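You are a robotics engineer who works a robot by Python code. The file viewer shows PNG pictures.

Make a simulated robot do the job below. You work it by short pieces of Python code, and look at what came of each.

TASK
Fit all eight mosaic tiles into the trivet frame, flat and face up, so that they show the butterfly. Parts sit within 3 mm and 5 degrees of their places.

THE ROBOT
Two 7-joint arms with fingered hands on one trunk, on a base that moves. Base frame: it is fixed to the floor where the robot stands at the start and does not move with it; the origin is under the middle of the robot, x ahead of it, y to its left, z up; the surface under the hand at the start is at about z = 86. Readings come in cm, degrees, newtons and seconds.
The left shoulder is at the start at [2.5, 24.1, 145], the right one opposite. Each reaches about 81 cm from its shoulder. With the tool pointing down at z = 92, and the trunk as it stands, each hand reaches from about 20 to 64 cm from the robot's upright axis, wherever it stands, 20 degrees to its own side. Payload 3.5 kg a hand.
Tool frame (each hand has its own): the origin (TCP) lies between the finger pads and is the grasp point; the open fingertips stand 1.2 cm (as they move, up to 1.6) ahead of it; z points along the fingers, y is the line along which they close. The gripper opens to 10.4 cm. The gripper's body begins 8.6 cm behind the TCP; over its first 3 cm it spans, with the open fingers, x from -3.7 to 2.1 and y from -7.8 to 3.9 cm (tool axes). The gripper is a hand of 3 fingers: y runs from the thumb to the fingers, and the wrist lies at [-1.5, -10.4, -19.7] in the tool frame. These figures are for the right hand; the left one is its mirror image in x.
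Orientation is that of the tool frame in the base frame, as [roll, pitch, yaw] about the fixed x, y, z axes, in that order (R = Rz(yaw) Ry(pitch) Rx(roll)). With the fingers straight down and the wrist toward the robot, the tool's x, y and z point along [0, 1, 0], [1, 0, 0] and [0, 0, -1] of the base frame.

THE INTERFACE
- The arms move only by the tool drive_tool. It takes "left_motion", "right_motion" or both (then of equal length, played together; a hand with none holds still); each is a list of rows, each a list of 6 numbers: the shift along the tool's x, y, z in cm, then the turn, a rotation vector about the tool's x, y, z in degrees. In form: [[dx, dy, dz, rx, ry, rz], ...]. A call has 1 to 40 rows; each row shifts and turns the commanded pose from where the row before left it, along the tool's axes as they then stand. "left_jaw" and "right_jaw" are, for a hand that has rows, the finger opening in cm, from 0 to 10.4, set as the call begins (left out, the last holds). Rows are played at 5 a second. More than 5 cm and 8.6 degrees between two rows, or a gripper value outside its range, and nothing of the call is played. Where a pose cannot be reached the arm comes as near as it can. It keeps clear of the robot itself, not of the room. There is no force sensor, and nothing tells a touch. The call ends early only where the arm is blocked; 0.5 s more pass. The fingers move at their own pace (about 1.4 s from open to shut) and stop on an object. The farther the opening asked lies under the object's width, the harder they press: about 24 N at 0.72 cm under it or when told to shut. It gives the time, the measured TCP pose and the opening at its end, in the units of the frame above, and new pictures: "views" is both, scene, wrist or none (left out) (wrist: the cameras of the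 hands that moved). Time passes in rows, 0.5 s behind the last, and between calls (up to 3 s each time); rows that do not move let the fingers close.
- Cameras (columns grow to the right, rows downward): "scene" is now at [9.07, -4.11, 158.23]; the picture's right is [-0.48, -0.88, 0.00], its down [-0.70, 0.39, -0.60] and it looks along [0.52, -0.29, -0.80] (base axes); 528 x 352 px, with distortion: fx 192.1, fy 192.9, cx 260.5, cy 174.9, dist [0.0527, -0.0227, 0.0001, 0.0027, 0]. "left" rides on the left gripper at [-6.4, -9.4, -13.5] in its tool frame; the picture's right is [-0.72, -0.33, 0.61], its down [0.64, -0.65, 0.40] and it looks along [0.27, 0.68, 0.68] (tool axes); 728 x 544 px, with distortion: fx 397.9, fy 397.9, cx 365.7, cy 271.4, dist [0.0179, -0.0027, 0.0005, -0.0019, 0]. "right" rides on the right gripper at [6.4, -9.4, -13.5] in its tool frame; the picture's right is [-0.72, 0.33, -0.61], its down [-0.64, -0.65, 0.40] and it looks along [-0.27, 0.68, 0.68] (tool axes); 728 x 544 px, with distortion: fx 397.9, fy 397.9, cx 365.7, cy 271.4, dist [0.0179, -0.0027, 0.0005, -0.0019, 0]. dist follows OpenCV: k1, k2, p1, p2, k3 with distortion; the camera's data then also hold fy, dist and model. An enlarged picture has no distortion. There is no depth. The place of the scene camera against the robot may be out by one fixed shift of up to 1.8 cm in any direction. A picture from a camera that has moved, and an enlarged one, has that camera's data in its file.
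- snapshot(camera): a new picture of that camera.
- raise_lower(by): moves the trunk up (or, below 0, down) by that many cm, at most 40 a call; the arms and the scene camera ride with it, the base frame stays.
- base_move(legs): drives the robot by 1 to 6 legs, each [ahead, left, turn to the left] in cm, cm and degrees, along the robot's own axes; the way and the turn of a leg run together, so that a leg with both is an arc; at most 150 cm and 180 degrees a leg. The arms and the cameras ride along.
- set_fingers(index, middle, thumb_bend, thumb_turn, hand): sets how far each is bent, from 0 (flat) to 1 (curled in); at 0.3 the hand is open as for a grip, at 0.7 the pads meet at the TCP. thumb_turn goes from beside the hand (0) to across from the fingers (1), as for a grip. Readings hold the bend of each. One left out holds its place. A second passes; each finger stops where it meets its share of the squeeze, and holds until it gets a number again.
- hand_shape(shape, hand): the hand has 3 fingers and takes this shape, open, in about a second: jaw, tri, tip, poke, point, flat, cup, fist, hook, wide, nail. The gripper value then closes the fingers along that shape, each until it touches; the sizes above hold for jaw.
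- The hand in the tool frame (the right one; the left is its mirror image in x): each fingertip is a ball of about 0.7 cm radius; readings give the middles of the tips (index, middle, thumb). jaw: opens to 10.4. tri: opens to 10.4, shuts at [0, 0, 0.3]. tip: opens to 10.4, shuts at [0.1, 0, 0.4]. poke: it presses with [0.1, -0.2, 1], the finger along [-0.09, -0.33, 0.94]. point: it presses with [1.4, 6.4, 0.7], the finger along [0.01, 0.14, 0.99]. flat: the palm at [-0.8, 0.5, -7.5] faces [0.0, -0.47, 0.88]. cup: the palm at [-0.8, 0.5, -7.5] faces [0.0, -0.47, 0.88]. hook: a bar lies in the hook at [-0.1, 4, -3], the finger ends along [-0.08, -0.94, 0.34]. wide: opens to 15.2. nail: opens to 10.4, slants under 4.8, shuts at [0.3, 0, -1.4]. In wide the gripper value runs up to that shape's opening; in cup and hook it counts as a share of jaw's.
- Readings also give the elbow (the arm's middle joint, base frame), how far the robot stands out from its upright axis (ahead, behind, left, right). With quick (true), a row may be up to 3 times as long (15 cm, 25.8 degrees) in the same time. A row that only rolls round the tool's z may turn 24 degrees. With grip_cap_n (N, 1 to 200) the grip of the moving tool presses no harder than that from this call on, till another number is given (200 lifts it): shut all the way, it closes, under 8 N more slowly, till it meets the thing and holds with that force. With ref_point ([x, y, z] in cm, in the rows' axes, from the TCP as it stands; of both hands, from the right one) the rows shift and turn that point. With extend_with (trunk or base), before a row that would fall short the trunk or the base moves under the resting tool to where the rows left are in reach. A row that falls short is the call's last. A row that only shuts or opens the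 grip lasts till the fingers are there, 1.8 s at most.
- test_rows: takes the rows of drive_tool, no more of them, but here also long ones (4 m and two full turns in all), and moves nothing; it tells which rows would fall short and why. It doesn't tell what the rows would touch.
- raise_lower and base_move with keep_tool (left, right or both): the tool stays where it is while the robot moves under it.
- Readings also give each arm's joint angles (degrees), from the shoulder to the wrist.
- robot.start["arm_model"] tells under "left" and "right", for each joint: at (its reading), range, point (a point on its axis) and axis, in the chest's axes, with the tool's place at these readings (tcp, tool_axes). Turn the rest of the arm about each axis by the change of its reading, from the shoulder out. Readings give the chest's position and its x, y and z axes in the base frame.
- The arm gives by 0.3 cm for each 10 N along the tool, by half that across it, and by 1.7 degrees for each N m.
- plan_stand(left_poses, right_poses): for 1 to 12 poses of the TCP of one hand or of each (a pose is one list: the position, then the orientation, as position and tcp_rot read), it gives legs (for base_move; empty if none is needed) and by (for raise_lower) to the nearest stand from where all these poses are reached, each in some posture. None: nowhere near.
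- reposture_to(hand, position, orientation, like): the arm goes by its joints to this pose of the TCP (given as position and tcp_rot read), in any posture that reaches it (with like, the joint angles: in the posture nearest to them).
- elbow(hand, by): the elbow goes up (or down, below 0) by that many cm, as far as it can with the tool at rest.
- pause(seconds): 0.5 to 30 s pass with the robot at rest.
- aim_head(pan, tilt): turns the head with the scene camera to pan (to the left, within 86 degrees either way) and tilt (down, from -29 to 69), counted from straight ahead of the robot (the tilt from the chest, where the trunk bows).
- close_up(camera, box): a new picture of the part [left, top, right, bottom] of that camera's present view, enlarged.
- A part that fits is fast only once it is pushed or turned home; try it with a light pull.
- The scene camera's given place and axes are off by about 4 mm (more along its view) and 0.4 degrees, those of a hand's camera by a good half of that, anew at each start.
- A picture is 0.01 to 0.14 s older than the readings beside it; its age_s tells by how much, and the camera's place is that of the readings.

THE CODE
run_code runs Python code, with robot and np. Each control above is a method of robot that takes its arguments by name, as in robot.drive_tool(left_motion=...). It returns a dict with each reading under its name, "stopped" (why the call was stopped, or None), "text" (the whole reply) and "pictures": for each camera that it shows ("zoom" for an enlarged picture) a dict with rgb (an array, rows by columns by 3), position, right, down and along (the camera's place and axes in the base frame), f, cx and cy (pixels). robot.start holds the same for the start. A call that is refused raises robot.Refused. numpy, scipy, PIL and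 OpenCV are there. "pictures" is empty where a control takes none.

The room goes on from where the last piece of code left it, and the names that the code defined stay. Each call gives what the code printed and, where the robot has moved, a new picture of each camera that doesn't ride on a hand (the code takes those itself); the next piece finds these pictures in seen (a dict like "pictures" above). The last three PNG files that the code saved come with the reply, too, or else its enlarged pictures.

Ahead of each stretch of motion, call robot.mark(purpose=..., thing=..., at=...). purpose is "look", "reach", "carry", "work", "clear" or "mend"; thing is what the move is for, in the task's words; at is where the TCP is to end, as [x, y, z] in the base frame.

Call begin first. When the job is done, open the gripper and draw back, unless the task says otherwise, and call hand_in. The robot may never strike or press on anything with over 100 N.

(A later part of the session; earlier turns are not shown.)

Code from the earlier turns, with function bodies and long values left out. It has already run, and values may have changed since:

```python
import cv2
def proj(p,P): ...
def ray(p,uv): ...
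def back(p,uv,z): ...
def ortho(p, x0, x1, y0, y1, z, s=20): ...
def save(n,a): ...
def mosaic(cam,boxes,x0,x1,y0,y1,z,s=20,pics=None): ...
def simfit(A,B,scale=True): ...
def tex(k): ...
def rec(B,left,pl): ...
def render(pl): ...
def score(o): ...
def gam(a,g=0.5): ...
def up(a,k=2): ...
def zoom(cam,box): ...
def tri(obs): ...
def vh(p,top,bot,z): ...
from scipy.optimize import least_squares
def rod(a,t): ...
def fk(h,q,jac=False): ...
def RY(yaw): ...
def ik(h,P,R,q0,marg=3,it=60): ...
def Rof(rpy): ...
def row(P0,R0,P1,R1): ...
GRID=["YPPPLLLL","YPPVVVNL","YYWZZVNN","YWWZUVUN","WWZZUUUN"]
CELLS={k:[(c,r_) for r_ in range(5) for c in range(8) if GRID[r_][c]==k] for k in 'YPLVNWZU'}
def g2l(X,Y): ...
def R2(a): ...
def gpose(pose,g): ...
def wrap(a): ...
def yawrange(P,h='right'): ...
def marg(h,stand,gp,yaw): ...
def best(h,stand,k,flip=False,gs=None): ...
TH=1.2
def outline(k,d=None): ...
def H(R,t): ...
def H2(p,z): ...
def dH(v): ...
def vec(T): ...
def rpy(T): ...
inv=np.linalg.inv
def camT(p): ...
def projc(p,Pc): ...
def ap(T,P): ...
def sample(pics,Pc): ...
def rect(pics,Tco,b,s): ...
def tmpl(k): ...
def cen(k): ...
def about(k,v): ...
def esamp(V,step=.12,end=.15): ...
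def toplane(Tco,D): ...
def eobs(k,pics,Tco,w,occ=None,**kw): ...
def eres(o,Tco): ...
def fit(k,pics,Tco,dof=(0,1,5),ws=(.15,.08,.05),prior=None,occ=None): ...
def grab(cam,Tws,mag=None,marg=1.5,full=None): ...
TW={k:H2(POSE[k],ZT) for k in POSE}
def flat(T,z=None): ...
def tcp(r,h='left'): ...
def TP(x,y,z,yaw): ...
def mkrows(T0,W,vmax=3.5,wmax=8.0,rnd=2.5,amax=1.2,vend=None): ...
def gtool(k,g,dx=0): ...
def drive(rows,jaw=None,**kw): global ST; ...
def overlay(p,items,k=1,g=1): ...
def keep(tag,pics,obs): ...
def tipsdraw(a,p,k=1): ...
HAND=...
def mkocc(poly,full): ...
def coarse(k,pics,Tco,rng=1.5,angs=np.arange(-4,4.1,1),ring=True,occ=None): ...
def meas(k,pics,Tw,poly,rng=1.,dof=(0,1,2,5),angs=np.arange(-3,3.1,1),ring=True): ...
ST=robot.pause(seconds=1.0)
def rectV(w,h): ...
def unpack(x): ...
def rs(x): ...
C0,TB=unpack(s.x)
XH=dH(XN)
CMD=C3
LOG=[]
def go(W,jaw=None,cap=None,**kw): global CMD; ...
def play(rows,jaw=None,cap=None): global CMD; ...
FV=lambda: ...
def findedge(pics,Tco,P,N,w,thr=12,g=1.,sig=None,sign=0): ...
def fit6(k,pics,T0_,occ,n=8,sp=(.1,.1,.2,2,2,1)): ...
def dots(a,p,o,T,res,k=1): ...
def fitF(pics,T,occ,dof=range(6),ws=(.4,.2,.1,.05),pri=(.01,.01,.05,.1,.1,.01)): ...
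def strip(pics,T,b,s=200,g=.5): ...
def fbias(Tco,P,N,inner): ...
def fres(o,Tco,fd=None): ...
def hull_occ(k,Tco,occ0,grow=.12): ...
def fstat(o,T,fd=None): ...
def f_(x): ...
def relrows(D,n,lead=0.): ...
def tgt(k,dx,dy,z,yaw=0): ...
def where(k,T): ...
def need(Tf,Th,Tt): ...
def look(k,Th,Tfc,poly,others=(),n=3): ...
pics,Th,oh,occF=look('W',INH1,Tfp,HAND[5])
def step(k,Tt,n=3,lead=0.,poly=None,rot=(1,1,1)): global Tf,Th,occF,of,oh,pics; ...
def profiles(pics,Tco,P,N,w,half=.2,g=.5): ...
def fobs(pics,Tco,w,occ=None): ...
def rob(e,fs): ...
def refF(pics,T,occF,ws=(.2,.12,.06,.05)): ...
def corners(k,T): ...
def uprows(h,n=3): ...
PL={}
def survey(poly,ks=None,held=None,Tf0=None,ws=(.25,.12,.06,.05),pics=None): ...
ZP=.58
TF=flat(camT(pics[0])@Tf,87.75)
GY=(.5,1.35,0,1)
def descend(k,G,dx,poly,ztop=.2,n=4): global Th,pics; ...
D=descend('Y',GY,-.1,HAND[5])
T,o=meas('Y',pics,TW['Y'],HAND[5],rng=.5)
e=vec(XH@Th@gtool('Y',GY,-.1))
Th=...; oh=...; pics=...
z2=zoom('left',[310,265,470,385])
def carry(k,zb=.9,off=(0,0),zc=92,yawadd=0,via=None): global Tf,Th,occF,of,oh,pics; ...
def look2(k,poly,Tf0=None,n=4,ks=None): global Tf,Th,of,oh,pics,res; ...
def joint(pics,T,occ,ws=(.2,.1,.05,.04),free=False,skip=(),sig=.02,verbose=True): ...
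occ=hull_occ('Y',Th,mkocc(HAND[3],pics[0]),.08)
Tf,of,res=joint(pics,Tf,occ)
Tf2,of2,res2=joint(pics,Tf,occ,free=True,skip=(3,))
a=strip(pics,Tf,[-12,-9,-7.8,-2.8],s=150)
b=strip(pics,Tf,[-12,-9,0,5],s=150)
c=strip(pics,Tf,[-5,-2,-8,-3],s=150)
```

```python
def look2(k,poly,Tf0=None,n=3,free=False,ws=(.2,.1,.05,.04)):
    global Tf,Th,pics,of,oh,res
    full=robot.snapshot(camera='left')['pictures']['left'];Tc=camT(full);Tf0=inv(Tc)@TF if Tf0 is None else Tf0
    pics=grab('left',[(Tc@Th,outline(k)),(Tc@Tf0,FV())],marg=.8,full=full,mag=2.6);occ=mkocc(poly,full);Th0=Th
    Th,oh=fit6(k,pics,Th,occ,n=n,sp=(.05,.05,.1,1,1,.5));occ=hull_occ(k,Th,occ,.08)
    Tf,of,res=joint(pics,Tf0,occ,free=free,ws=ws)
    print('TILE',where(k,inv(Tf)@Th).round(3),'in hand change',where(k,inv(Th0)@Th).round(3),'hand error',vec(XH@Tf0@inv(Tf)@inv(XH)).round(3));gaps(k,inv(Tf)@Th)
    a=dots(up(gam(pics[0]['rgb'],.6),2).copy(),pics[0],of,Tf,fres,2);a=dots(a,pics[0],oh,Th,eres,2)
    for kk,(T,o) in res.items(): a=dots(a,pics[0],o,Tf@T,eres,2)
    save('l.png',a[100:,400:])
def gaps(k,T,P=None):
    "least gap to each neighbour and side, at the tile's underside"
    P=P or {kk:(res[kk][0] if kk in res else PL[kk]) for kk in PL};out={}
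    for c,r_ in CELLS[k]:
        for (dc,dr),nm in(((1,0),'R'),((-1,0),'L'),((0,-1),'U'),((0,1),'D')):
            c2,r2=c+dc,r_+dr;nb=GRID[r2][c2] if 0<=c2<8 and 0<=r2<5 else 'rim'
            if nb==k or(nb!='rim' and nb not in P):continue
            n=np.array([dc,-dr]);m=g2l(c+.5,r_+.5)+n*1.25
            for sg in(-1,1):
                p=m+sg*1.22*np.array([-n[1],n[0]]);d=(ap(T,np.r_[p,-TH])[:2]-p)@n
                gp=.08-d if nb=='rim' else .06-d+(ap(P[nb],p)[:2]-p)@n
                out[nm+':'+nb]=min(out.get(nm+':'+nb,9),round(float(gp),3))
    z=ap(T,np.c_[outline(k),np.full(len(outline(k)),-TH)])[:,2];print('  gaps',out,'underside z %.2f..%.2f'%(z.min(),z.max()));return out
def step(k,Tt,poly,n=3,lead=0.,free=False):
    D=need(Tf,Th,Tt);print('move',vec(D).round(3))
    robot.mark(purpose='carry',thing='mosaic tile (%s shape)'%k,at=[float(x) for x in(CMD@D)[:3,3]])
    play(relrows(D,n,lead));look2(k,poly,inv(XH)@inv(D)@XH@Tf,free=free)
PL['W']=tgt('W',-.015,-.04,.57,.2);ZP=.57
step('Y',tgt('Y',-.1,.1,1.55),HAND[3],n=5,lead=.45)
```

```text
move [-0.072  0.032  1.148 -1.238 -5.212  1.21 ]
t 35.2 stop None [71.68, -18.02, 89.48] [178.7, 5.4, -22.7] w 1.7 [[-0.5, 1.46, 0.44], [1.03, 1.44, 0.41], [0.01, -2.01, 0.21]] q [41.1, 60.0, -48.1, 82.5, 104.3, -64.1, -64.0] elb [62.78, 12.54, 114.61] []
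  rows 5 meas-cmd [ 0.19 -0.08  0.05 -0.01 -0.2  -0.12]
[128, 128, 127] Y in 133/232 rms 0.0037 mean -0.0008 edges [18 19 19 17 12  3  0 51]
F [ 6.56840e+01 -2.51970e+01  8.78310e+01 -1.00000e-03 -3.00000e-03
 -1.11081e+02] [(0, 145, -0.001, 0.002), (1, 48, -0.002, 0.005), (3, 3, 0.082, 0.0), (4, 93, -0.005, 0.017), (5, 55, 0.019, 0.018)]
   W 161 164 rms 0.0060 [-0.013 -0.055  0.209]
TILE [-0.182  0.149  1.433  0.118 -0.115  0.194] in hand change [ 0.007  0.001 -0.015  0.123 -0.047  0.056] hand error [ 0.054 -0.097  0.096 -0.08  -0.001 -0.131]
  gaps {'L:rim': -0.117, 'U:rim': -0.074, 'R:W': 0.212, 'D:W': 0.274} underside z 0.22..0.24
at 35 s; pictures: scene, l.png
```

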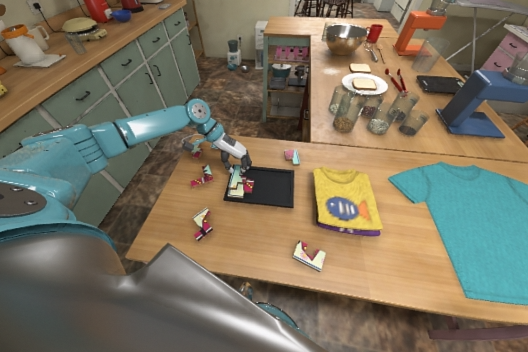

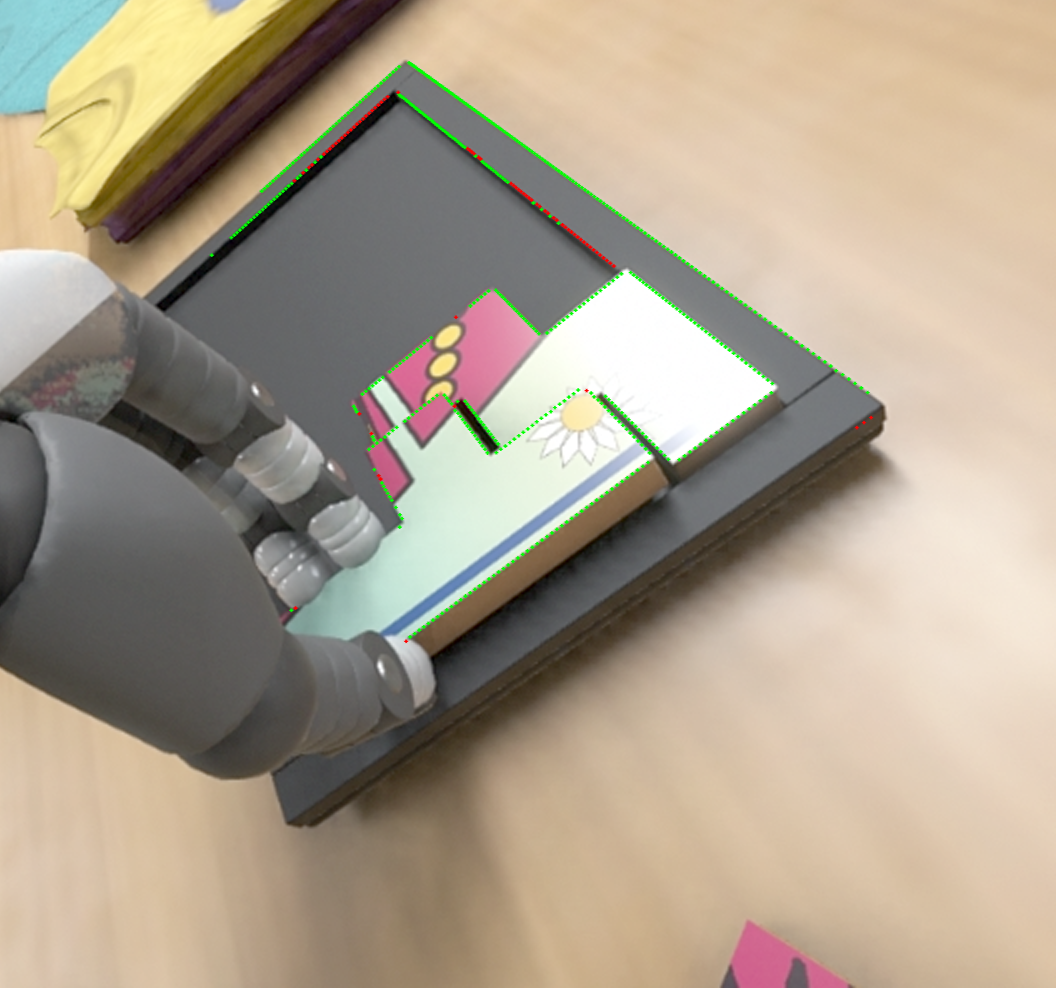

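```python
step('Y',tgt('Y',0.0,-.03,1.33,.1),HAND[3],n=2)
```

```text
move [-0.161  0.188  0.126  0.119 -0.123  0.08 ]
t 35.9 stop None [71.51, -18.25, 89.42] [178.7, 5.3, -22.6] w 1.71 [[-0.55, 1.39, 0.36], [1.03, 1.44, 0.41], [0.11, -2.04, 0.3]] q [40.9, 60.0, -48.2, 83.1, 104.0, -63.8, -63.5] elb [62.78, 12.54, 114.61] []
  rows 2 meas-cmd [ 0.29  0.   -0.   -0.14  0.03 -0.29]
[115, 115, 115] Y in 120/232 rms 0.0040 mean -0.0006 edges [18 17 15 11 12  2  0 51]
F [ 6.56090e+01 -2.51310e+01  8.76150e+01 -5.50000e-02  2.80000e-02
 -1.11097e+02] [(0, 145, -0.001, 0.002), (1, 84, -0.001, 0.001), (3, 10, 0.078, 0.004), (4, 93, 0.003, 0.017), (5, 71, 0.012, 0.018), (7, 18, 0.024, 0.0)]
   W 126 127 rms 0.0045 [-0.009 -0.057  0.14 ]
TILE [-0.017 -0.012  1.345  0.055 -0.099 -1.946] in hand change [-0.076  0.012  0.003 -0.174  0.059 -2.159] hand error [ 0.005  0.055 -0.017 -0.169  0.23  -0.093]
  gaps {'L:rim': -0.094, 'U:rim': 0.035, 'R:W': 0.05, 'D:W': -0.003} underside z 0.14..0.15
at 36 s; pictures: scene, l.png
```

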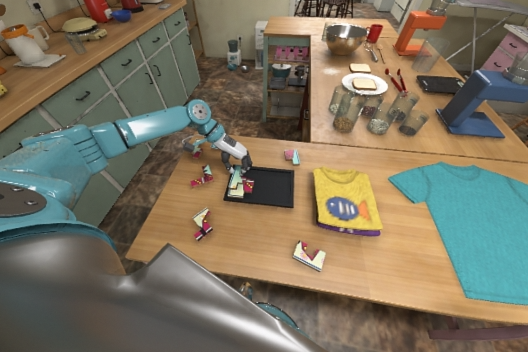

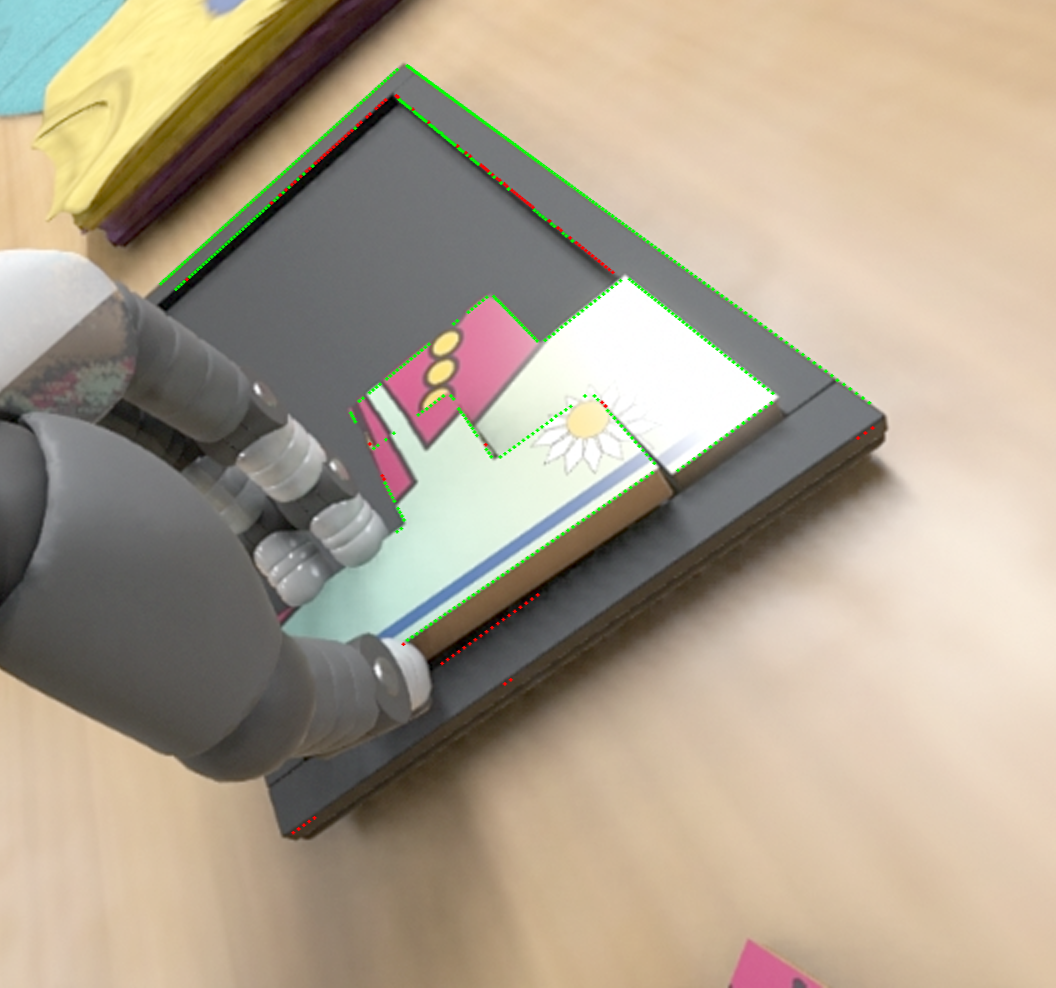

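```python
step('Y',tgt('Y',-.02,-.01,1.33,.05),HAND[3],n=3)
```

```text
move [-0.01  -0.067  0.015 -0.089 -0.01  -1.997]
t 36.9 stop None [71.51, -18.11, 89.33] [178.8, 5.2, -21.0] w 1.7 [[-0.55, 1.39, 0.36], [1.03, 1.44, 0.41], [0.11, -2.04, 0.3]] q [41.6, 61.2, -50.2, 84.1, 104.8, -61.4, -61.9] elb [62.76, 13.06, 115.04] []
  rows 3 meas-cmd [ 0.26 -0.05  0.07 -0.1   0.17  0.11]
[126, 126, 126] Y in 131/232 rms 0.0041 mean -0.0004 edges [18 17 19 16 13  2  0 51]
F [ 6.57280e+01 -2.51270e+01  8.77100e+01  4.00000e-03  4.40000e-02
 -1.11096e+02] [(0, 145, -0.002, 0.003), (1, 88, -0.001, 0.001), (3, 11, 0.068, 0.002), (4, 93, 0.024, 0.016), (5, 77, 0.014, 0.018), (7, 39, 0.017, 0.01)]
   W 108 125 rms 0.0063 [-0.004 -0.062  0.066]
TILE [-4.40e-02  1.00e-03  1.42e+00  4.20e-02  4.40e-02 -4.47e-01] in hand change [-0.014  0.001  0.007 -0.061  0.051 -0.26 ] hand error [ 0.002 -0.    -0.088  0.014  0.098  0.239]
  gaps {'L:rim': -0.002, 'U:rim': 0.065, 'R:W': 0.095, 'D:W': 0.098} underside z 0.22..0.23
at 37 s; pictures: scene, l.png
```

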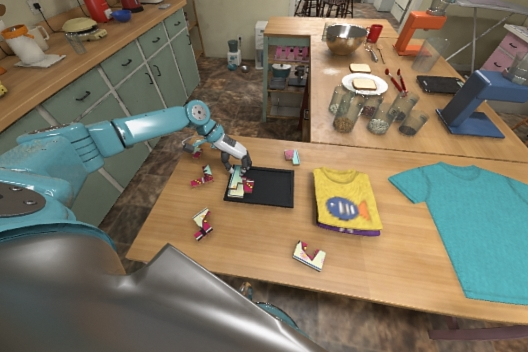

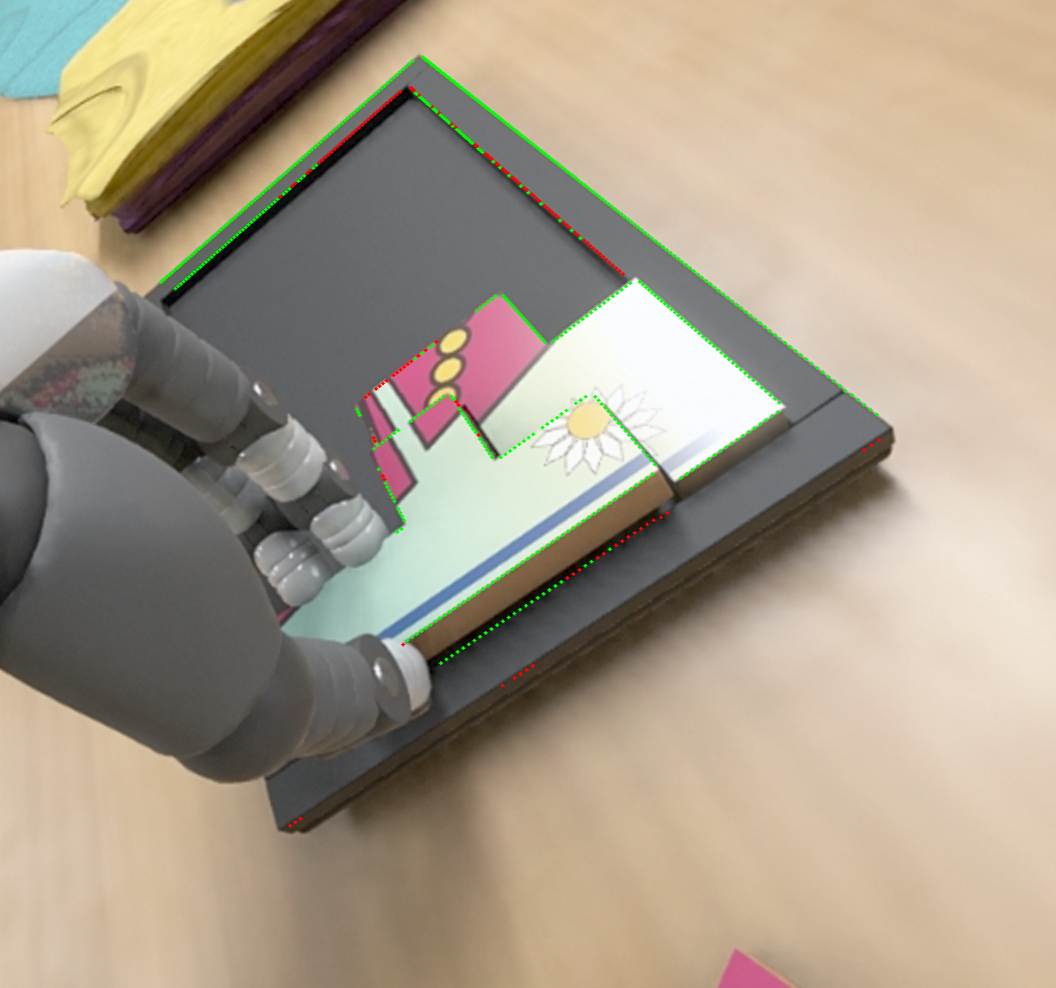

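```python
step('Y',tgt('Y',.0,-.02,.8,.15),HAND[3],n=4,lead=.6)
```

```text
move [ 0.033  0.011  0.622 -0.099 -0.029 -0.591]
t 38.0 stop None [71.57, -18.18, 88.92] [178.7, 5.1, -20.3] w 1.69 [[-0.55, 1.3, 0.43], [1.03, 1.44, 0.41], [0.11, -2.04, 0.3]] q [41.1, 60.9, -50.2, 83.6, 104.6, -60.7, -62.0] elb [62.48, 13.23, 115.42] []
  rows 4 meas-cmd [ 0.34 -0.02 -0.15 -0.17  0.31  0.01]
[122, 122, 122] Y in 128/232 rms 0.0040 mean -0.0004 edges [18 16 19 14 12  2  0 51]
F [ 6.58040e+01 -2.52830e+01  8.77110e+01  2.40000e-02 -4.10000e-02
 -1.11002e+02] [(0, 145, -0.002, 0.002), (1, 91, -0.001, 0.001), (4, 93, 0.024, 0.016), (5, 77, 0.011, 0.019)]
   W 132 151 rms 0.0076 [-0.014 -0.062  0.089]
TILE [-0.112  0.038  0.941 -0.026 -0.187  0.095] in hand change [-0.021 -0.007  0.008 -0.11  -0.271 -0.022] hand error [ 0.053 -0.085 -0.144  0.086  0.085  0.027]
  gaps {'L:rim': -0.036, 'U:rim': 0.041, 'R:W': 0.147, 'D:W': 0.164} underside z -0.27..-0.25
at 38 s; pictures: scene, l.png
```

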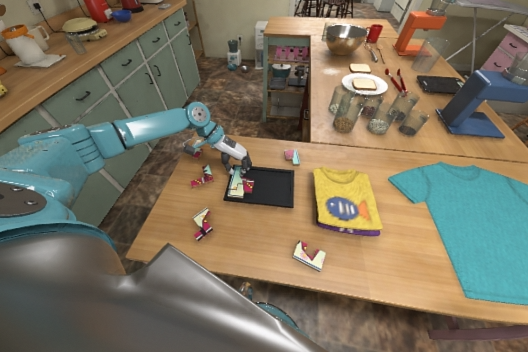

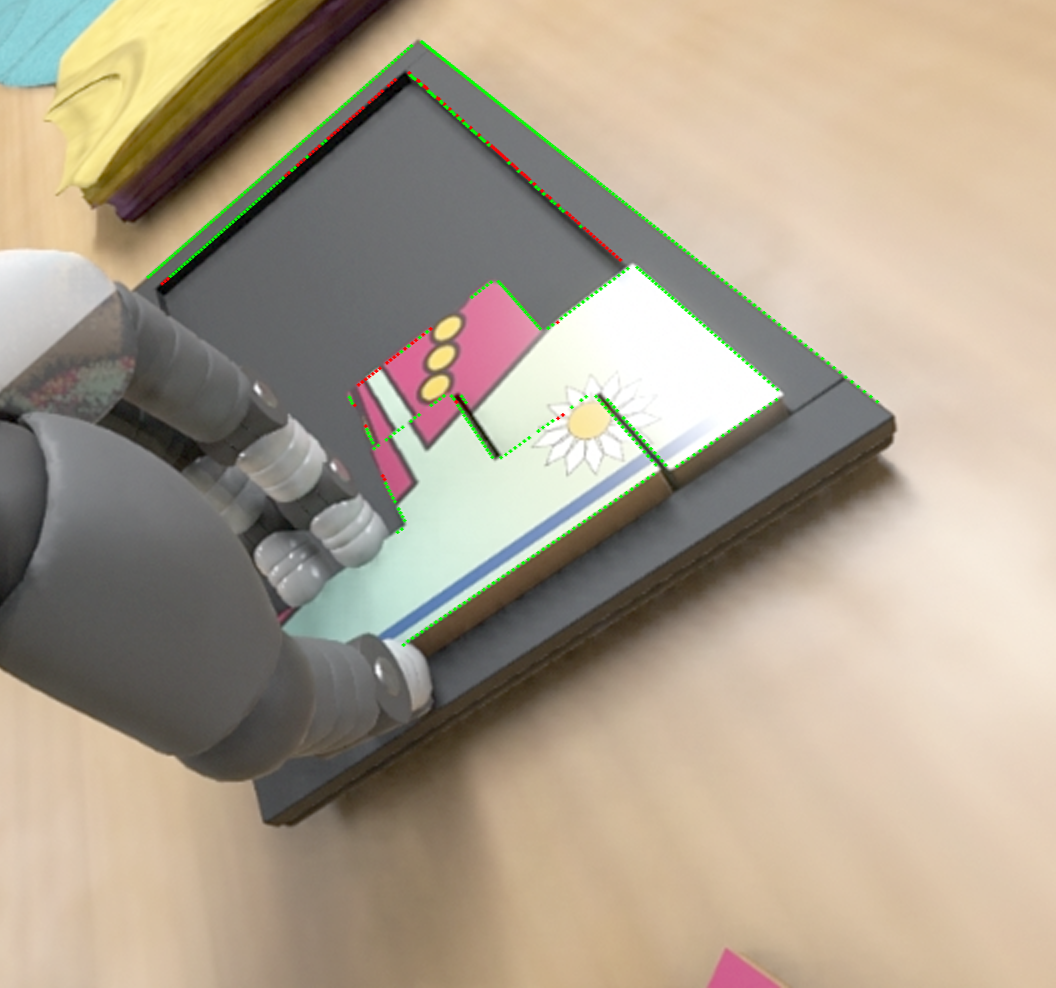

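```python
z2=zoom('left',[345,360,465,450]);save('z2.png',tipsdraw(gam(z2['rgb'],.6),z2))
z3=zoom('scene',[205,145,285,200]);save('z3.png',up(gam(z3['rgb'],.6),2))
Tft=inv(Tf)@inv(XH);print('tips in frame',ap(Tft,np.array(ST['left_fingertips'])).round(2))
```

```text
tips in frame [[ -7.4    2.33   0.86]
 [ -7.28   3.9    0.73]
 [-10.75   2.95   0.86]]
at 38 s; pictures: z2.png, z3.png
```

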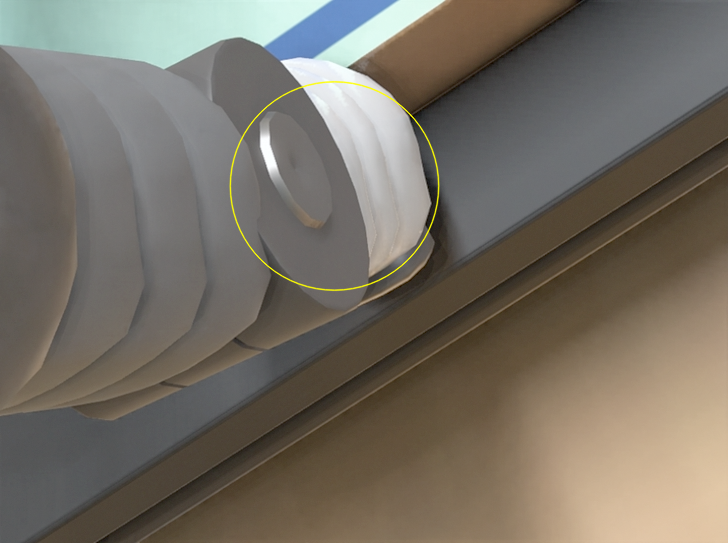

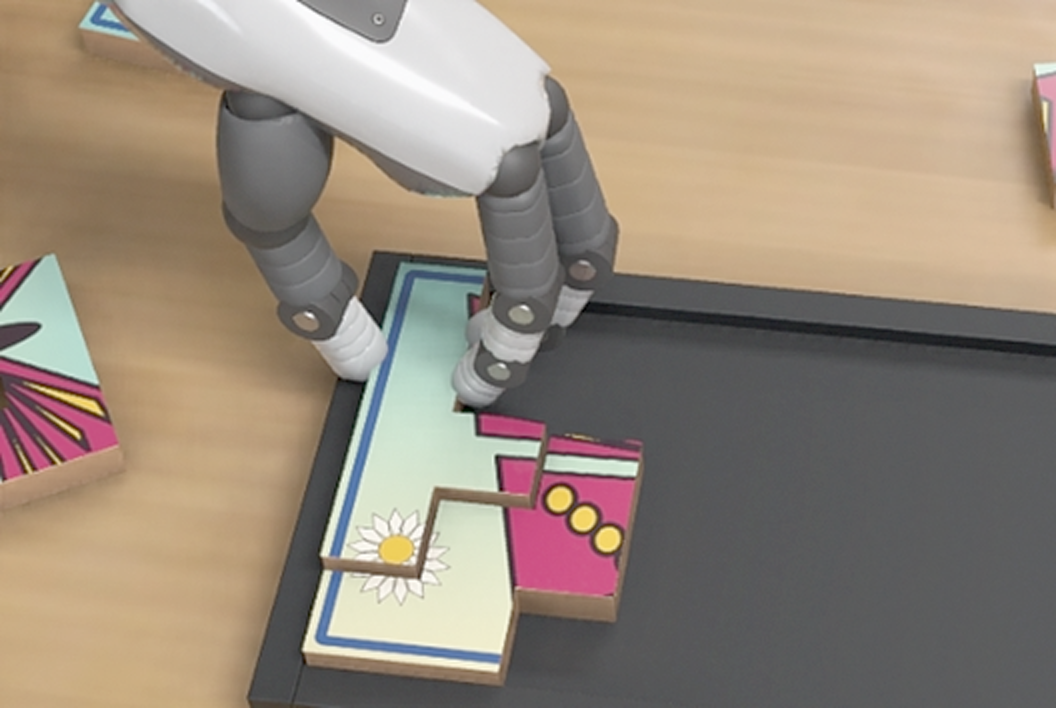

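```python
def release(k,jaw,poly,h=3.0):
    global pics,Tf,of,res,TF
    PL[k]=flat(inv(Tf)@Th,ZP)
    for kk in res: PL[kk]=res[kk][0]
    C0_=CMD.copy();robot.mark(purpose='clear',thing='mosaic tile (%s shape)'%k,at=[float(x) for x in CMD[:3,3]+[0,0,h]])
    play([[0]*6]+uprows(h),jaw=jaw);check(poly,inv(XH)@inv(CMD)@C0_@XH@Tf,k)
def check(poly,Tf0=None,k=None):
    global pics,Tf,of,res,TF
    full=robot.snapshot(camera='left')['pictures']['left'];Tc=camT(full);Tf0=inv(Tc)@TF if Tf0 is None else Tf0
    pics=grab('left',[(Tc@Tf0,FV())],marg=.8,full=full,mag=2.6);occ=mkocc(poly,full)
    Tf,of,res=joint(pics,Tf0,occ,ws=(.25,.12,.06,.04),free=True)
    if k is not None:
        T,o=fit6(k,pics,Tf@res[k][0],occ,n=2,sp=(.02,.02,.05,.3,.3,.2));print('6-dof',where(k,inv(Tf)@T).round(3))
    a=dots(up(gam(pics[0]['rgb'],.6),2).copy(),pics[0],of,Tf,fres,2)
    for kk,(T,o) in res.items(): a=dots(a,pics[0],o,Tf@T,eres,2)
    save('l.png',a[100:,400:])
HAND[4]=[(0,215),(230,170),(268,187),(335,220),(372,268),(392,296),(392,320),(350,345),(338,345),(350,372),(390,384),(418,385),(433,410),(424,438),(382,460),(335,462),(298,447),(187,386),(154,443),(30,544),(0,544)]
release('Y',3.4,HAND[4])
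```

```text
t 40.0 stop None [71.34, -18.16, 91.79] [178.7, 5.1, -20.3] w 3.42 [[-0.56, 2.43, 0.4], [1.11, 2.4, 0.35], [-0.01, -2.5, 0.28]] q [42.5, 63.3, -49.1, 87.7, 104.7, -62.4, -58.4] elb [63.04, 13.99, 116.25] []
  rows 4 meas-cmd [ 0.13  0.04  0.   -0.17  0.31  0.01]
F [ 6.56270e+01 -2.51380e+01  8.77450e+01 -1.00000e-03 -1.12000e-01
 -1.11097e+02] [(0, 145, -0.001, 0.001), (1, 83, -0.0, 0.002), (2, 1, 0.005, 0.0), (3, 88, 0.007, 0.002), (4, 93, 0.015, 0.006), (5, 73, 0.009, 0.01), (6, 11, -0.002, 0.001)]
   W 209 212 rms 0.0042 [ 0.057 -0.073 -0.004]
   Y 162 166 rms 0.0026 [ 0.056  0.045 -0.853]
[160, 160] Y in 163/232 rms 0.0030 mean -0.0006 edges [18 19 19 18 14 25  0 53]
6-dof [ 0.067  0.045  0.55   0.114 -0.105 -0.789]
at 40 s; pictures: scene, l.png
```

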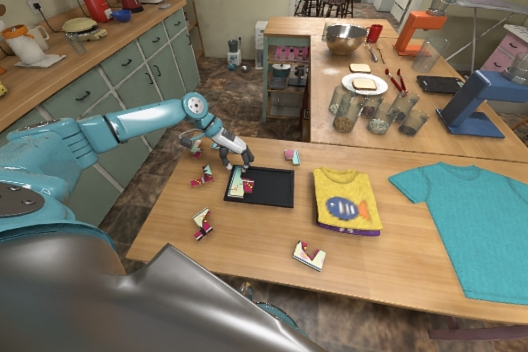

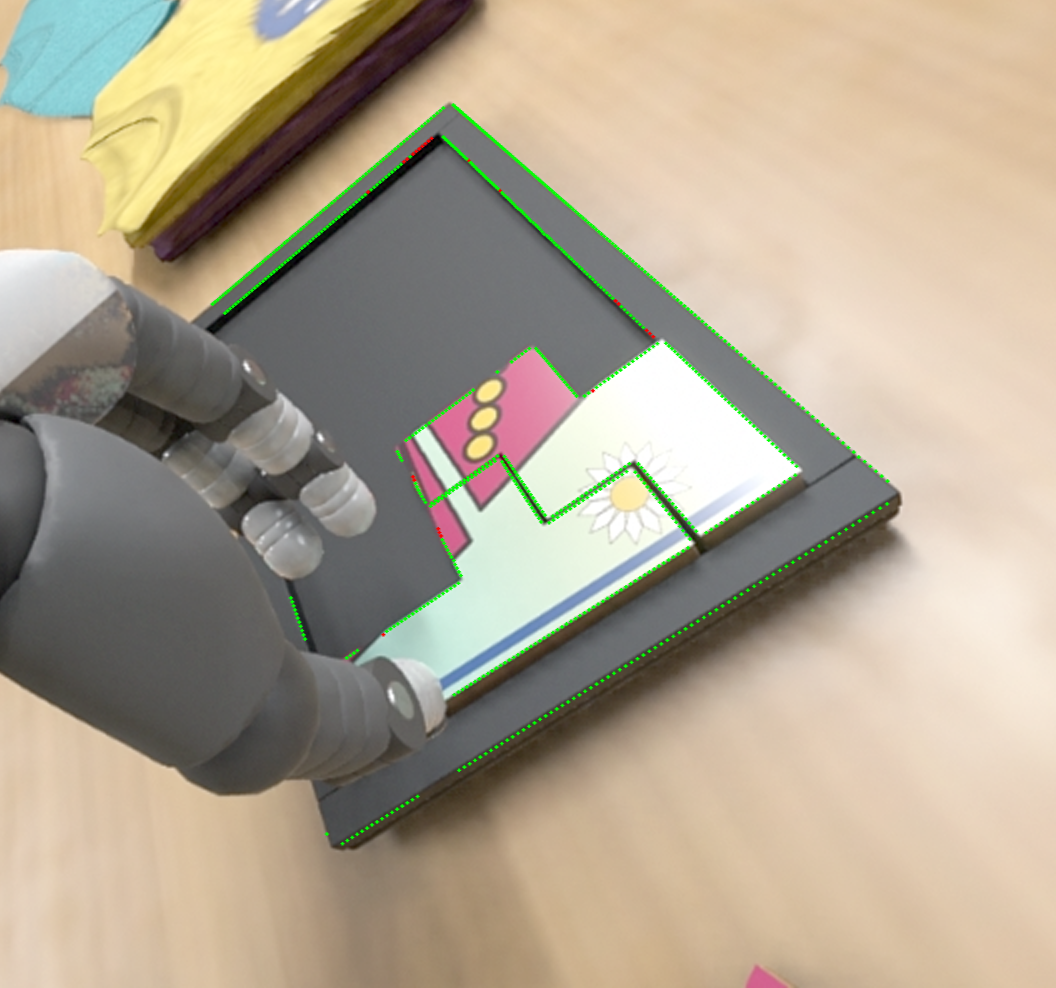

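```python
Tf,of,res=joint(pics,Tf,mkocc(HAND[4],pics[0]),ws=(.12,.06,.04),free=True,skip=(3,))
XH0=XH.copy();XH=dH([-.1,-.2,0,0,0,0])@XH0;XC=inv(XH0)@XH
camT0=camT
def camT(p): return camT0(p)@XC if p['position'][2]<125 else camT0(p)
def tipsdraw(a,p,k=1):
    for t in ST['left_fingertips']:
        Pc=ap(inv(XH),np.array([t]));uv=(projc(p,Pc)[0]+.5)*k-.5;cv2.circle(a,tuple(np.round(uv*16).astype(int)),int(16*k*.7*p['f']/Pc[0,2]),(255,255,0),1,cv2.LINE_AA,4)
    return a
TF=H2([65.65,-24.96,-111.09],87.75)
PL['W']=tgt('W',-.01,-.06,ZP,.05);PL['Y']=tgt('Y',-.01,.05,ZP,-.8)
for k in 'ZUNL': TW[k]=flat(TB[k],87.2);TW[k][:2,3]+=[.12,-.05] if k in 'ZU' else ([-.23,-.05])
print({k:ap(TW[k],cen(k)).round(2) for k in 'ZUNLVP'})
def reach(k,G,dx,jaw,yawadd=0,zc=92,via=None,zh=89.0):
    g=rpy(TW[k]@gtool(k,G,dx));c=rpy(CMD);yaw=c[5]+wrap(g[5]-c[5])+yawadd;gp=rpy(TF@gtool(k,G,dx));print(g.round(2),gp.round(2))
    Wp=(via or [])+[[g[0],g[1],zc,yaw],[g[0],g[1],zh,yaw]];yp=yaw+wrap(gp[5]-yaw)+ROTADD.get(k,0)
    t=robot.test_rows(left_motion=mkrows(CMD,Wp+[[g[0],g[1],87.4,yaw],[g[0],g[1],92,yaw],[gp[0],gp[1],92,yp],[gp[0],gp[1],88.5,yp]],amax=4,vmax=15,wmax=25));assert 'every row' in t['text'],t['text']
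    robot.mark(purpose='reach',thing='mosaic tile (%s shape)'%k,at=[float(g[0]),float(g[1]),87.45])
    go(Wp,jaw=jaw,rnd=[6]*len(via or [])+[3],vend=.7)
    p=robot.snapshot(camera='left')['pictures']['left'];save('l.png',tipsdraw(overlay(p,[(inv(camT(p))@TW[k],outline(k),(0,255,0))],g=.7),p))
ROTADD={}
GZ=(3.65,3.5,90,3);reach('Z',GZ,0,9.2)
```

```text
F [ 6.56210e+01 -2.51510e+01  8.77430e+01 -7.00000e-03 -7.80000e-02
 -1.11106e+02] [(0, 145, -0.001, 0.001), (1, 83, -0.0, 0.002), (2, 1, 0.002, 0.0), (3, 87, 0.023, 0.003), (4, 93, 0.015, 0.006), (5, 73, 0.007, 0.01), (6, 11, -0.002, 0.001)]
   W 209 212 rms 0.0044 [ 0.042 -0.074 -0.008]
   Y 160 164 rms 0.0022 [ 0.039  0.044 -0.848]
{'Z': array([56.43, -4.84, 87.2 ]), 'U': array([ 40.41, -31.88,  87.2 ]), 'N': array([88.73, -4.34, 87.2 ]), 'L': array([ 87.35, -14.2 ,  87.2 ]), 'V': array([74.35, -6.41, 87.17]), 'P': array([ 76.17, -40.03,  87.17])}
[  56.25   -4.51   87.2  -180.      0.    -61.31] [ 63.63 -23.24  87.75 180.     0.    68.91]
t 42.5 stop None [56.53, -4.5, 88.99] [-179.8, 0.0, -61.5] w 9.25 [[-0.62, 5.38, 0.39], [1.1, 5.31, 0.42], [0.03, -5.45, 0.24]] q [20.4, 85.5, -52.0, 117.9, 110.1, -56.2, -94.6] elb [59.79, 22.16, 123.0] []
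  rows 10 meas-cmd [ 0.12 -0.25  0.01  0.2   0.    0.19]
at 42 s; pictures: scene, l.png
```

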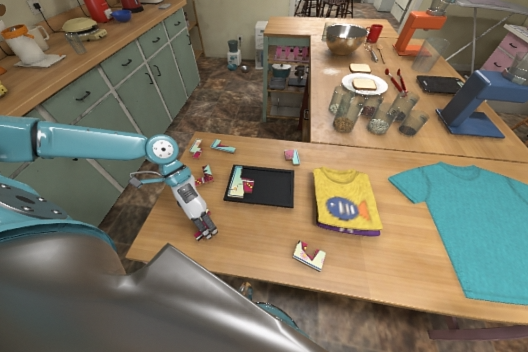

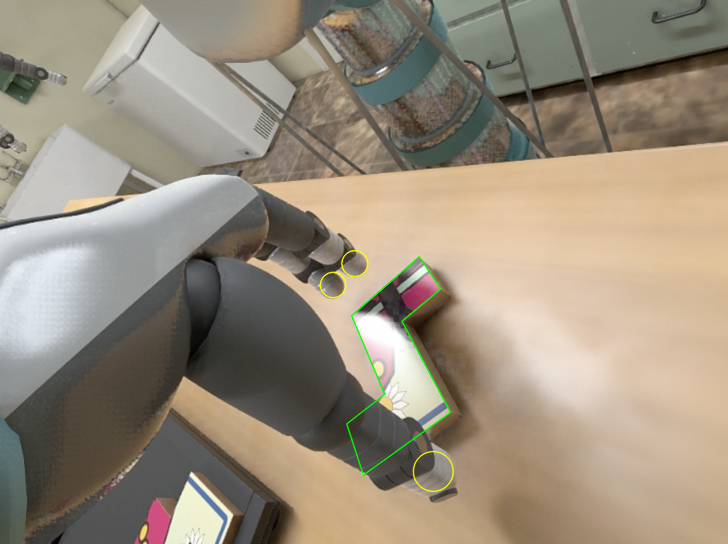

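```python
HAND[9]=[(0,215),(230,168),(268,185),(325,210),(372,255),(368,280),(335,302),(322,305),(350,372),(400,415),(432,420),(460,490),(435,508),(375,494),(295,455),(187,390),(156,445),(33,544),(0,544)]
def pick(k,G,dx,popen,pshut,ztop=.2,cap=12):
    global pics,Th,oh
    D=descend(k,G,dx,popen,ztop)@dH([0,.12,0,0,0,0]);assert np.abs(vec(D)[:2]).max()<.8
    play(relrows(D,4,.4))
    pics=grab('left',[(TW[k],outline(k))],marg=1.2);T,o=meas(k,pics,TW[k],popen,rng=.5);Th=inv(camT(pics[0]))@T
    e=vec(XH@Th@gtool(k,G,dx));print('grip point in tool',e.round(2))
    if abs(e[0])<.2 and abs(e[1])<.5 and ztop-.12<e[2]<ztop+.1:
        play([[0]*6],jaw=0,cap=cap)
        pics=grab('left',[(TW[k],outline(k))],marg=1.2);Th,oh=fit6(k,pics,Th,mkocc(pshut,pics[0]),n=4);print('GRIPPED; grip point in tool',vec(XH@Th@gtool(k,G,dx)).round(2))
    save('l.png',tipsdraw(overlay(pics[0],[(Th,outline(k),(0,255,0))],g=.7),pics[0]))
pick('Z',GZ,0,HAND[9],HAND[7],ztop=.17)
```

```text
0.58 Z in 158/232 rms 0.0079 mean -0.0004 [56.449 -4.836 87.225] [  0.     0.   118.62]
moved [-0.   -0.02  0.02 -0.    0.   -0.07]
move [-0.13  0.2   1.6  -0.23 -0.1  -0.26]
t 43.8 stop None [56.17, -4.59, 87.34] [180.0, 0.2, -61.0] w 9.25 [[-0.62, 5.38, 0.39], [1.1, 5.31, 0.42], [0.03, -5.45, 0.24]] q [19.3, 83.4, -52.9, 116.2, 108.7, -55.0, -94.8] elb [59.79, 21.8, 122.12] []
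  rows 4 meas-cmd [ 0.16 -0.22  0.06  0.23 -0.1  -0.05]
0.61 Z in 138/232 rms 0.0096 mean -0.0012 [56.55  -4.872 87.122] [  0.     0.   118.69]
grip point in tool [ 0.05 -0.18  0.15  0.1   0.23  0.28]
t 45.3 stop None [56.19, -4.58, 87.33] [180.0, 0.2, -61.0] w 7.07 [[-0.56, 3.98, 0.37], [1.0, 4.13, 0.38], [0.04, -4.45, 0.29]] q [19.3, 83.4, -52.9, 116.2, 108.7, -55.1, -94.8] elb [59.79, 21.8, 122.12] []
  rows 1 meas-cmd [ 0.16 -0.24  0.07  0.23 -0.1  -0.05]
[90, 90, 90, 90] Z in 103/232 rms 0.0079 mean -0.0022 edges [ 2 38 18 18 12 15  0  1]
GRIPPED; grip point in tool [ 0.02 -0.25  0.09  0.86  0.17 -0.26]
at 45 s; pictures: scene, l.png
```

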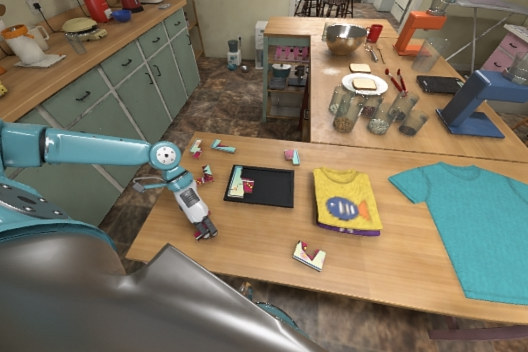

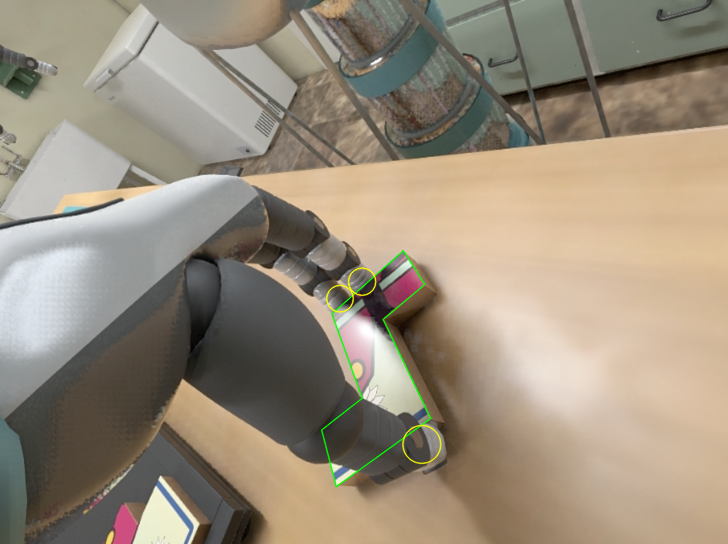

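```python
carry('Z',zb=.7,off=(.25,-.15));look2('Z',HAND[7],free=True,n=5)
```

```text
to [ 6.3430e+01 -2.3530e+01  9.0340e+01  1.7914e+02  1.7000e-01  6.8650e+01] 68.64937048259108
t 49.9 stop None [63.66, -23.62, 90.2] [179.8, -0.1, 68.5] w 7.01 [[-0.59, 3.94, 0.42], [1.05, 3.98, 0.38], [0.04, -4.45, 0.29]] q [28.3, 44.6, -49.1, 124.5, 10.8, -93.3, 76.5] elb [58.56, 8.62, 106.77] []
  rows 21 meas-cmd [-0.    0.24  0.14 -0.2   0.1   0.15]
[93, 92, 92, 92, 92] Z in 110/232 rms 0.0083 mean -0.0005 edges [ 2 38 19 18  3 32]
F [ 6.55450e+01 -2.49600e+01  8.77150e+01  1.79000e-01 -3.30000e-02
 -1.10986e+02] [(0, 109, 0.005, 0.024), (1, 90, -0.001, 0.0), (2, 73, 0.001, 0.002), (3, 33, -0.001, 0.002), (4, 68, -0.001, 0.004), (5, 80, 0.01, 0.009), (6, 65, -0.01, 0.007)]
   W 67 67 rms 0.0016 [-0.02  -0.046  0.001]
   Y 32 34 rms 0.0036 [-0.02  0.08 -0.8 ]
TILE [ 0.272 -0.063  2.418 -0.744 -0.448 -0.169] in hand change [-0.006 -0.04  -0.061  0.068 -0.624  0.009] hand error [ 0.041  0.107 -0.042  0.179  0.031  0.104]
  gaps {'L:W': 0.351, 'U:W': 0.082, 'D:rim': -0.002} underside z 1.16..1.28
at 50 s; pictures: scene, l.png
```

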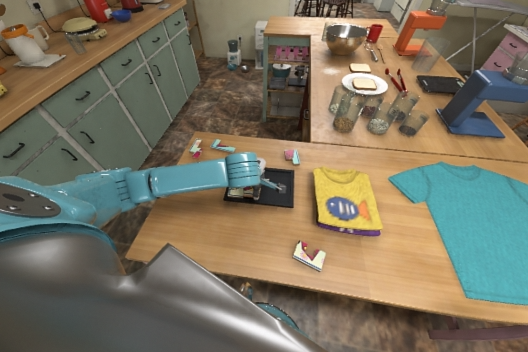

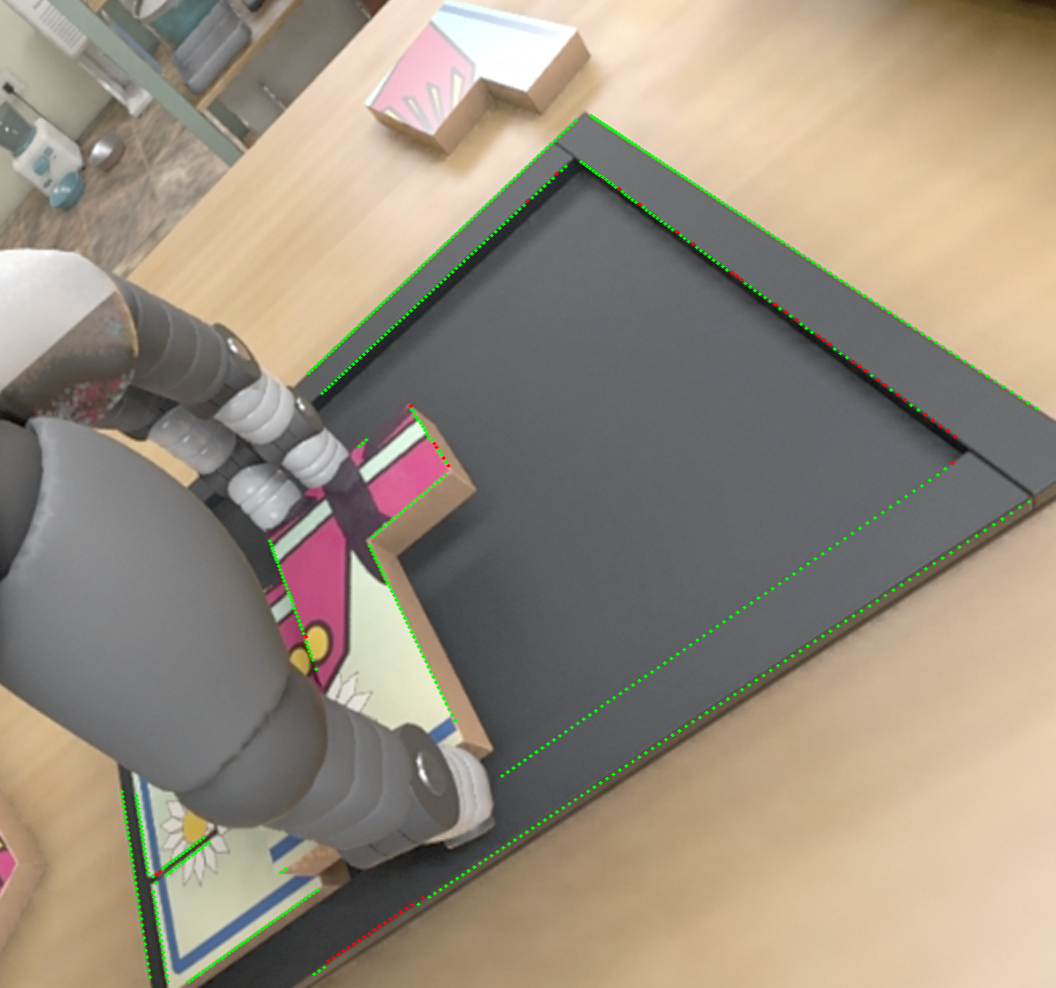

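```python
HAND[7.5]=[(0,220),(230,172),(266,189),(322,216),(366,268),(376,284),(360,296),(338,316),(322,312),(346,378),(398,412),(418,411),(430,424),(444,432),(448,468),(420,476),(375,486),(335,464),(296,447),(187,386),(154,443),(30,544),(0,544)]
occ=mkocc(HAND[7.5],pics[0])
ex=[zoom('left',b) for b in([320,410,460,515],[330,235,470,340])]
Th2,oh=fit6('Z',pics+ex,Th,occ,n=4,sp=(.05,.05,.1,1,1,.5));print(where('Z',inv(Tf)@Th2).round(3))
e=eres(oh,Th2);print([(int(i),round(float(np.median(e[oh['I']==i])),3)) for i in np.unique(oh['I'])])
def bobs(k,pics,Tco,w,occ):
    P,N,I=esamp(outline(k));Tb=Tco@dH([0,0,-TH,0,0,0]);o_=inv(Tb)[:3,3];s=((o_[:2]-P)*N).sum(1)/o_[2];m=s>.15;P,N,I=P[m],N[m],I[m]
    off,ok,b=findedge(pics,Tb,P,N,w,thr=12);ok&=~occ(ap(Tb,P));D=ap(Tb,P+off[:,None]*N)
    return dict(k=k,D=(D/D[:,2:])[ok],P=P[ok],N=N[ok],I=I[ok],s=s[m][ok])
ob=bobs('Z',pics+ex,Th2,.08,occ);e=eres(ob,Th2@dH([0,0,-TH,0,0,0]));print([(int(i),int((ob['I']==i).sum()),round(float(np.median(e[ob['I']==i])),3),round(float(ob['s'][ob['I']==i].mean()),2)) for i in np.unique(ob['I'])])
save('a.png',np.hstack([dots(overlay(z,[(Th2,outline('Z'),(0,255,255))],g=.7),z,oh,Th2,eres) for z in ex]))
```

```text
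[107, 107, 107, 107] Z in 122/232 rms 0.0067 mean -0.0010 edges [ 7 40 19 18  5 32  0  4]
[ 0.287 -0.096  2.446 -0.889 -0.587 -0.127]
[(0, 0.001), (1, -0.003), (2, -0.001), (3, 0.006), (4, -0.001), (5, -0.001), (7, 0.0)]
[(0, 6, -0.053, 0.4), (1, 40, -0.038, 0.4), (2, 19, -0.034, 0.74), (3, 18, -0.02, 0.22)]
at 50 s; pictures: a.png
```

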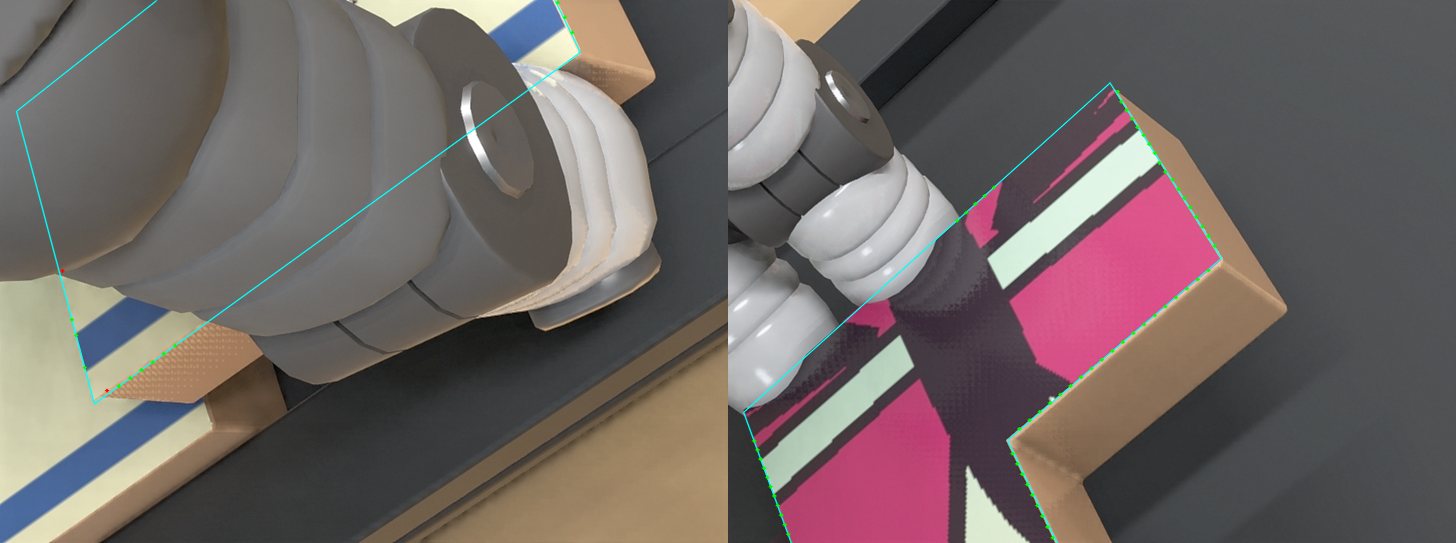

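```python
Th=Th2;PL['W']=tgt('W',-.015,-.055,ZP,.0);PL['Y']=tgt('Y',-.015,.06,ZP,-.8)
def setTF():
    global TF
    TF=flat(camT(pics[0])@Tf,87.75)
step('Z',tgt('Z',.14,-.17,1.48),HAND[7.5],n=4,lead=.45)
```

```text
move [ 0.146 -0.077  0.964 -0.885  0.593 -0.131]
t 51.0 stop None [63.68, -23.38, 89.38] [179.4, -0.6, 68.6] w 7.01 [[-0.59, 3.94, 0.42], [1.05, 3.98, 0.38], [0.04, -4.45, 0.29]] q [27.4, 44.4, -50.0, 123.6, 8.9, -92.3, 76.8] elb [58.38, 9.43, 106.51] []
  rows 4 meas-cmd [0.08 0.25 0.   0.28 0.01 0.18]
[98, 98, 98] Z in 115/232 rms 0.0085 mean -0.0015 edges [ 7 40 19 18  5 31  0  5]
F [ 6.56680e+01 -2.50330e+01  8.78170e+01  2.47000e-01  2.30000e-02
 -1.11122e+02] [(0, 105, 0.01, 0.024), (1, 90, -0.001, 0.001), (2, 77, 0.001, 0.003), (3, 40, -0.002, 0.003), (4, 64, 0.004, 0.006), (5, 80, 0.004, 0.008), (6, 68, -0.014, 0.007)]
   W 71 72 rms 0.0014 [-0.016 -0.055  0.001]
   Y 43 45 rms 0.0050 [-0.018  0.066 -0.847]
TILE [ 0.146 -0.178  1.496  0.395  0.276 -0.6  ] in hand change [-0.009 -0.    -0.02   0.776  0.289 -0.458] hand error [-0.016 -0.007 -0.034  0.38  -0.014  0.144]
  gaps {'L:W': 0.178, 'U:W': 0.136, 'D:rim': -0.102} underside z 0.26..0.33
at 51 s; pictures: scene, l.png
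```

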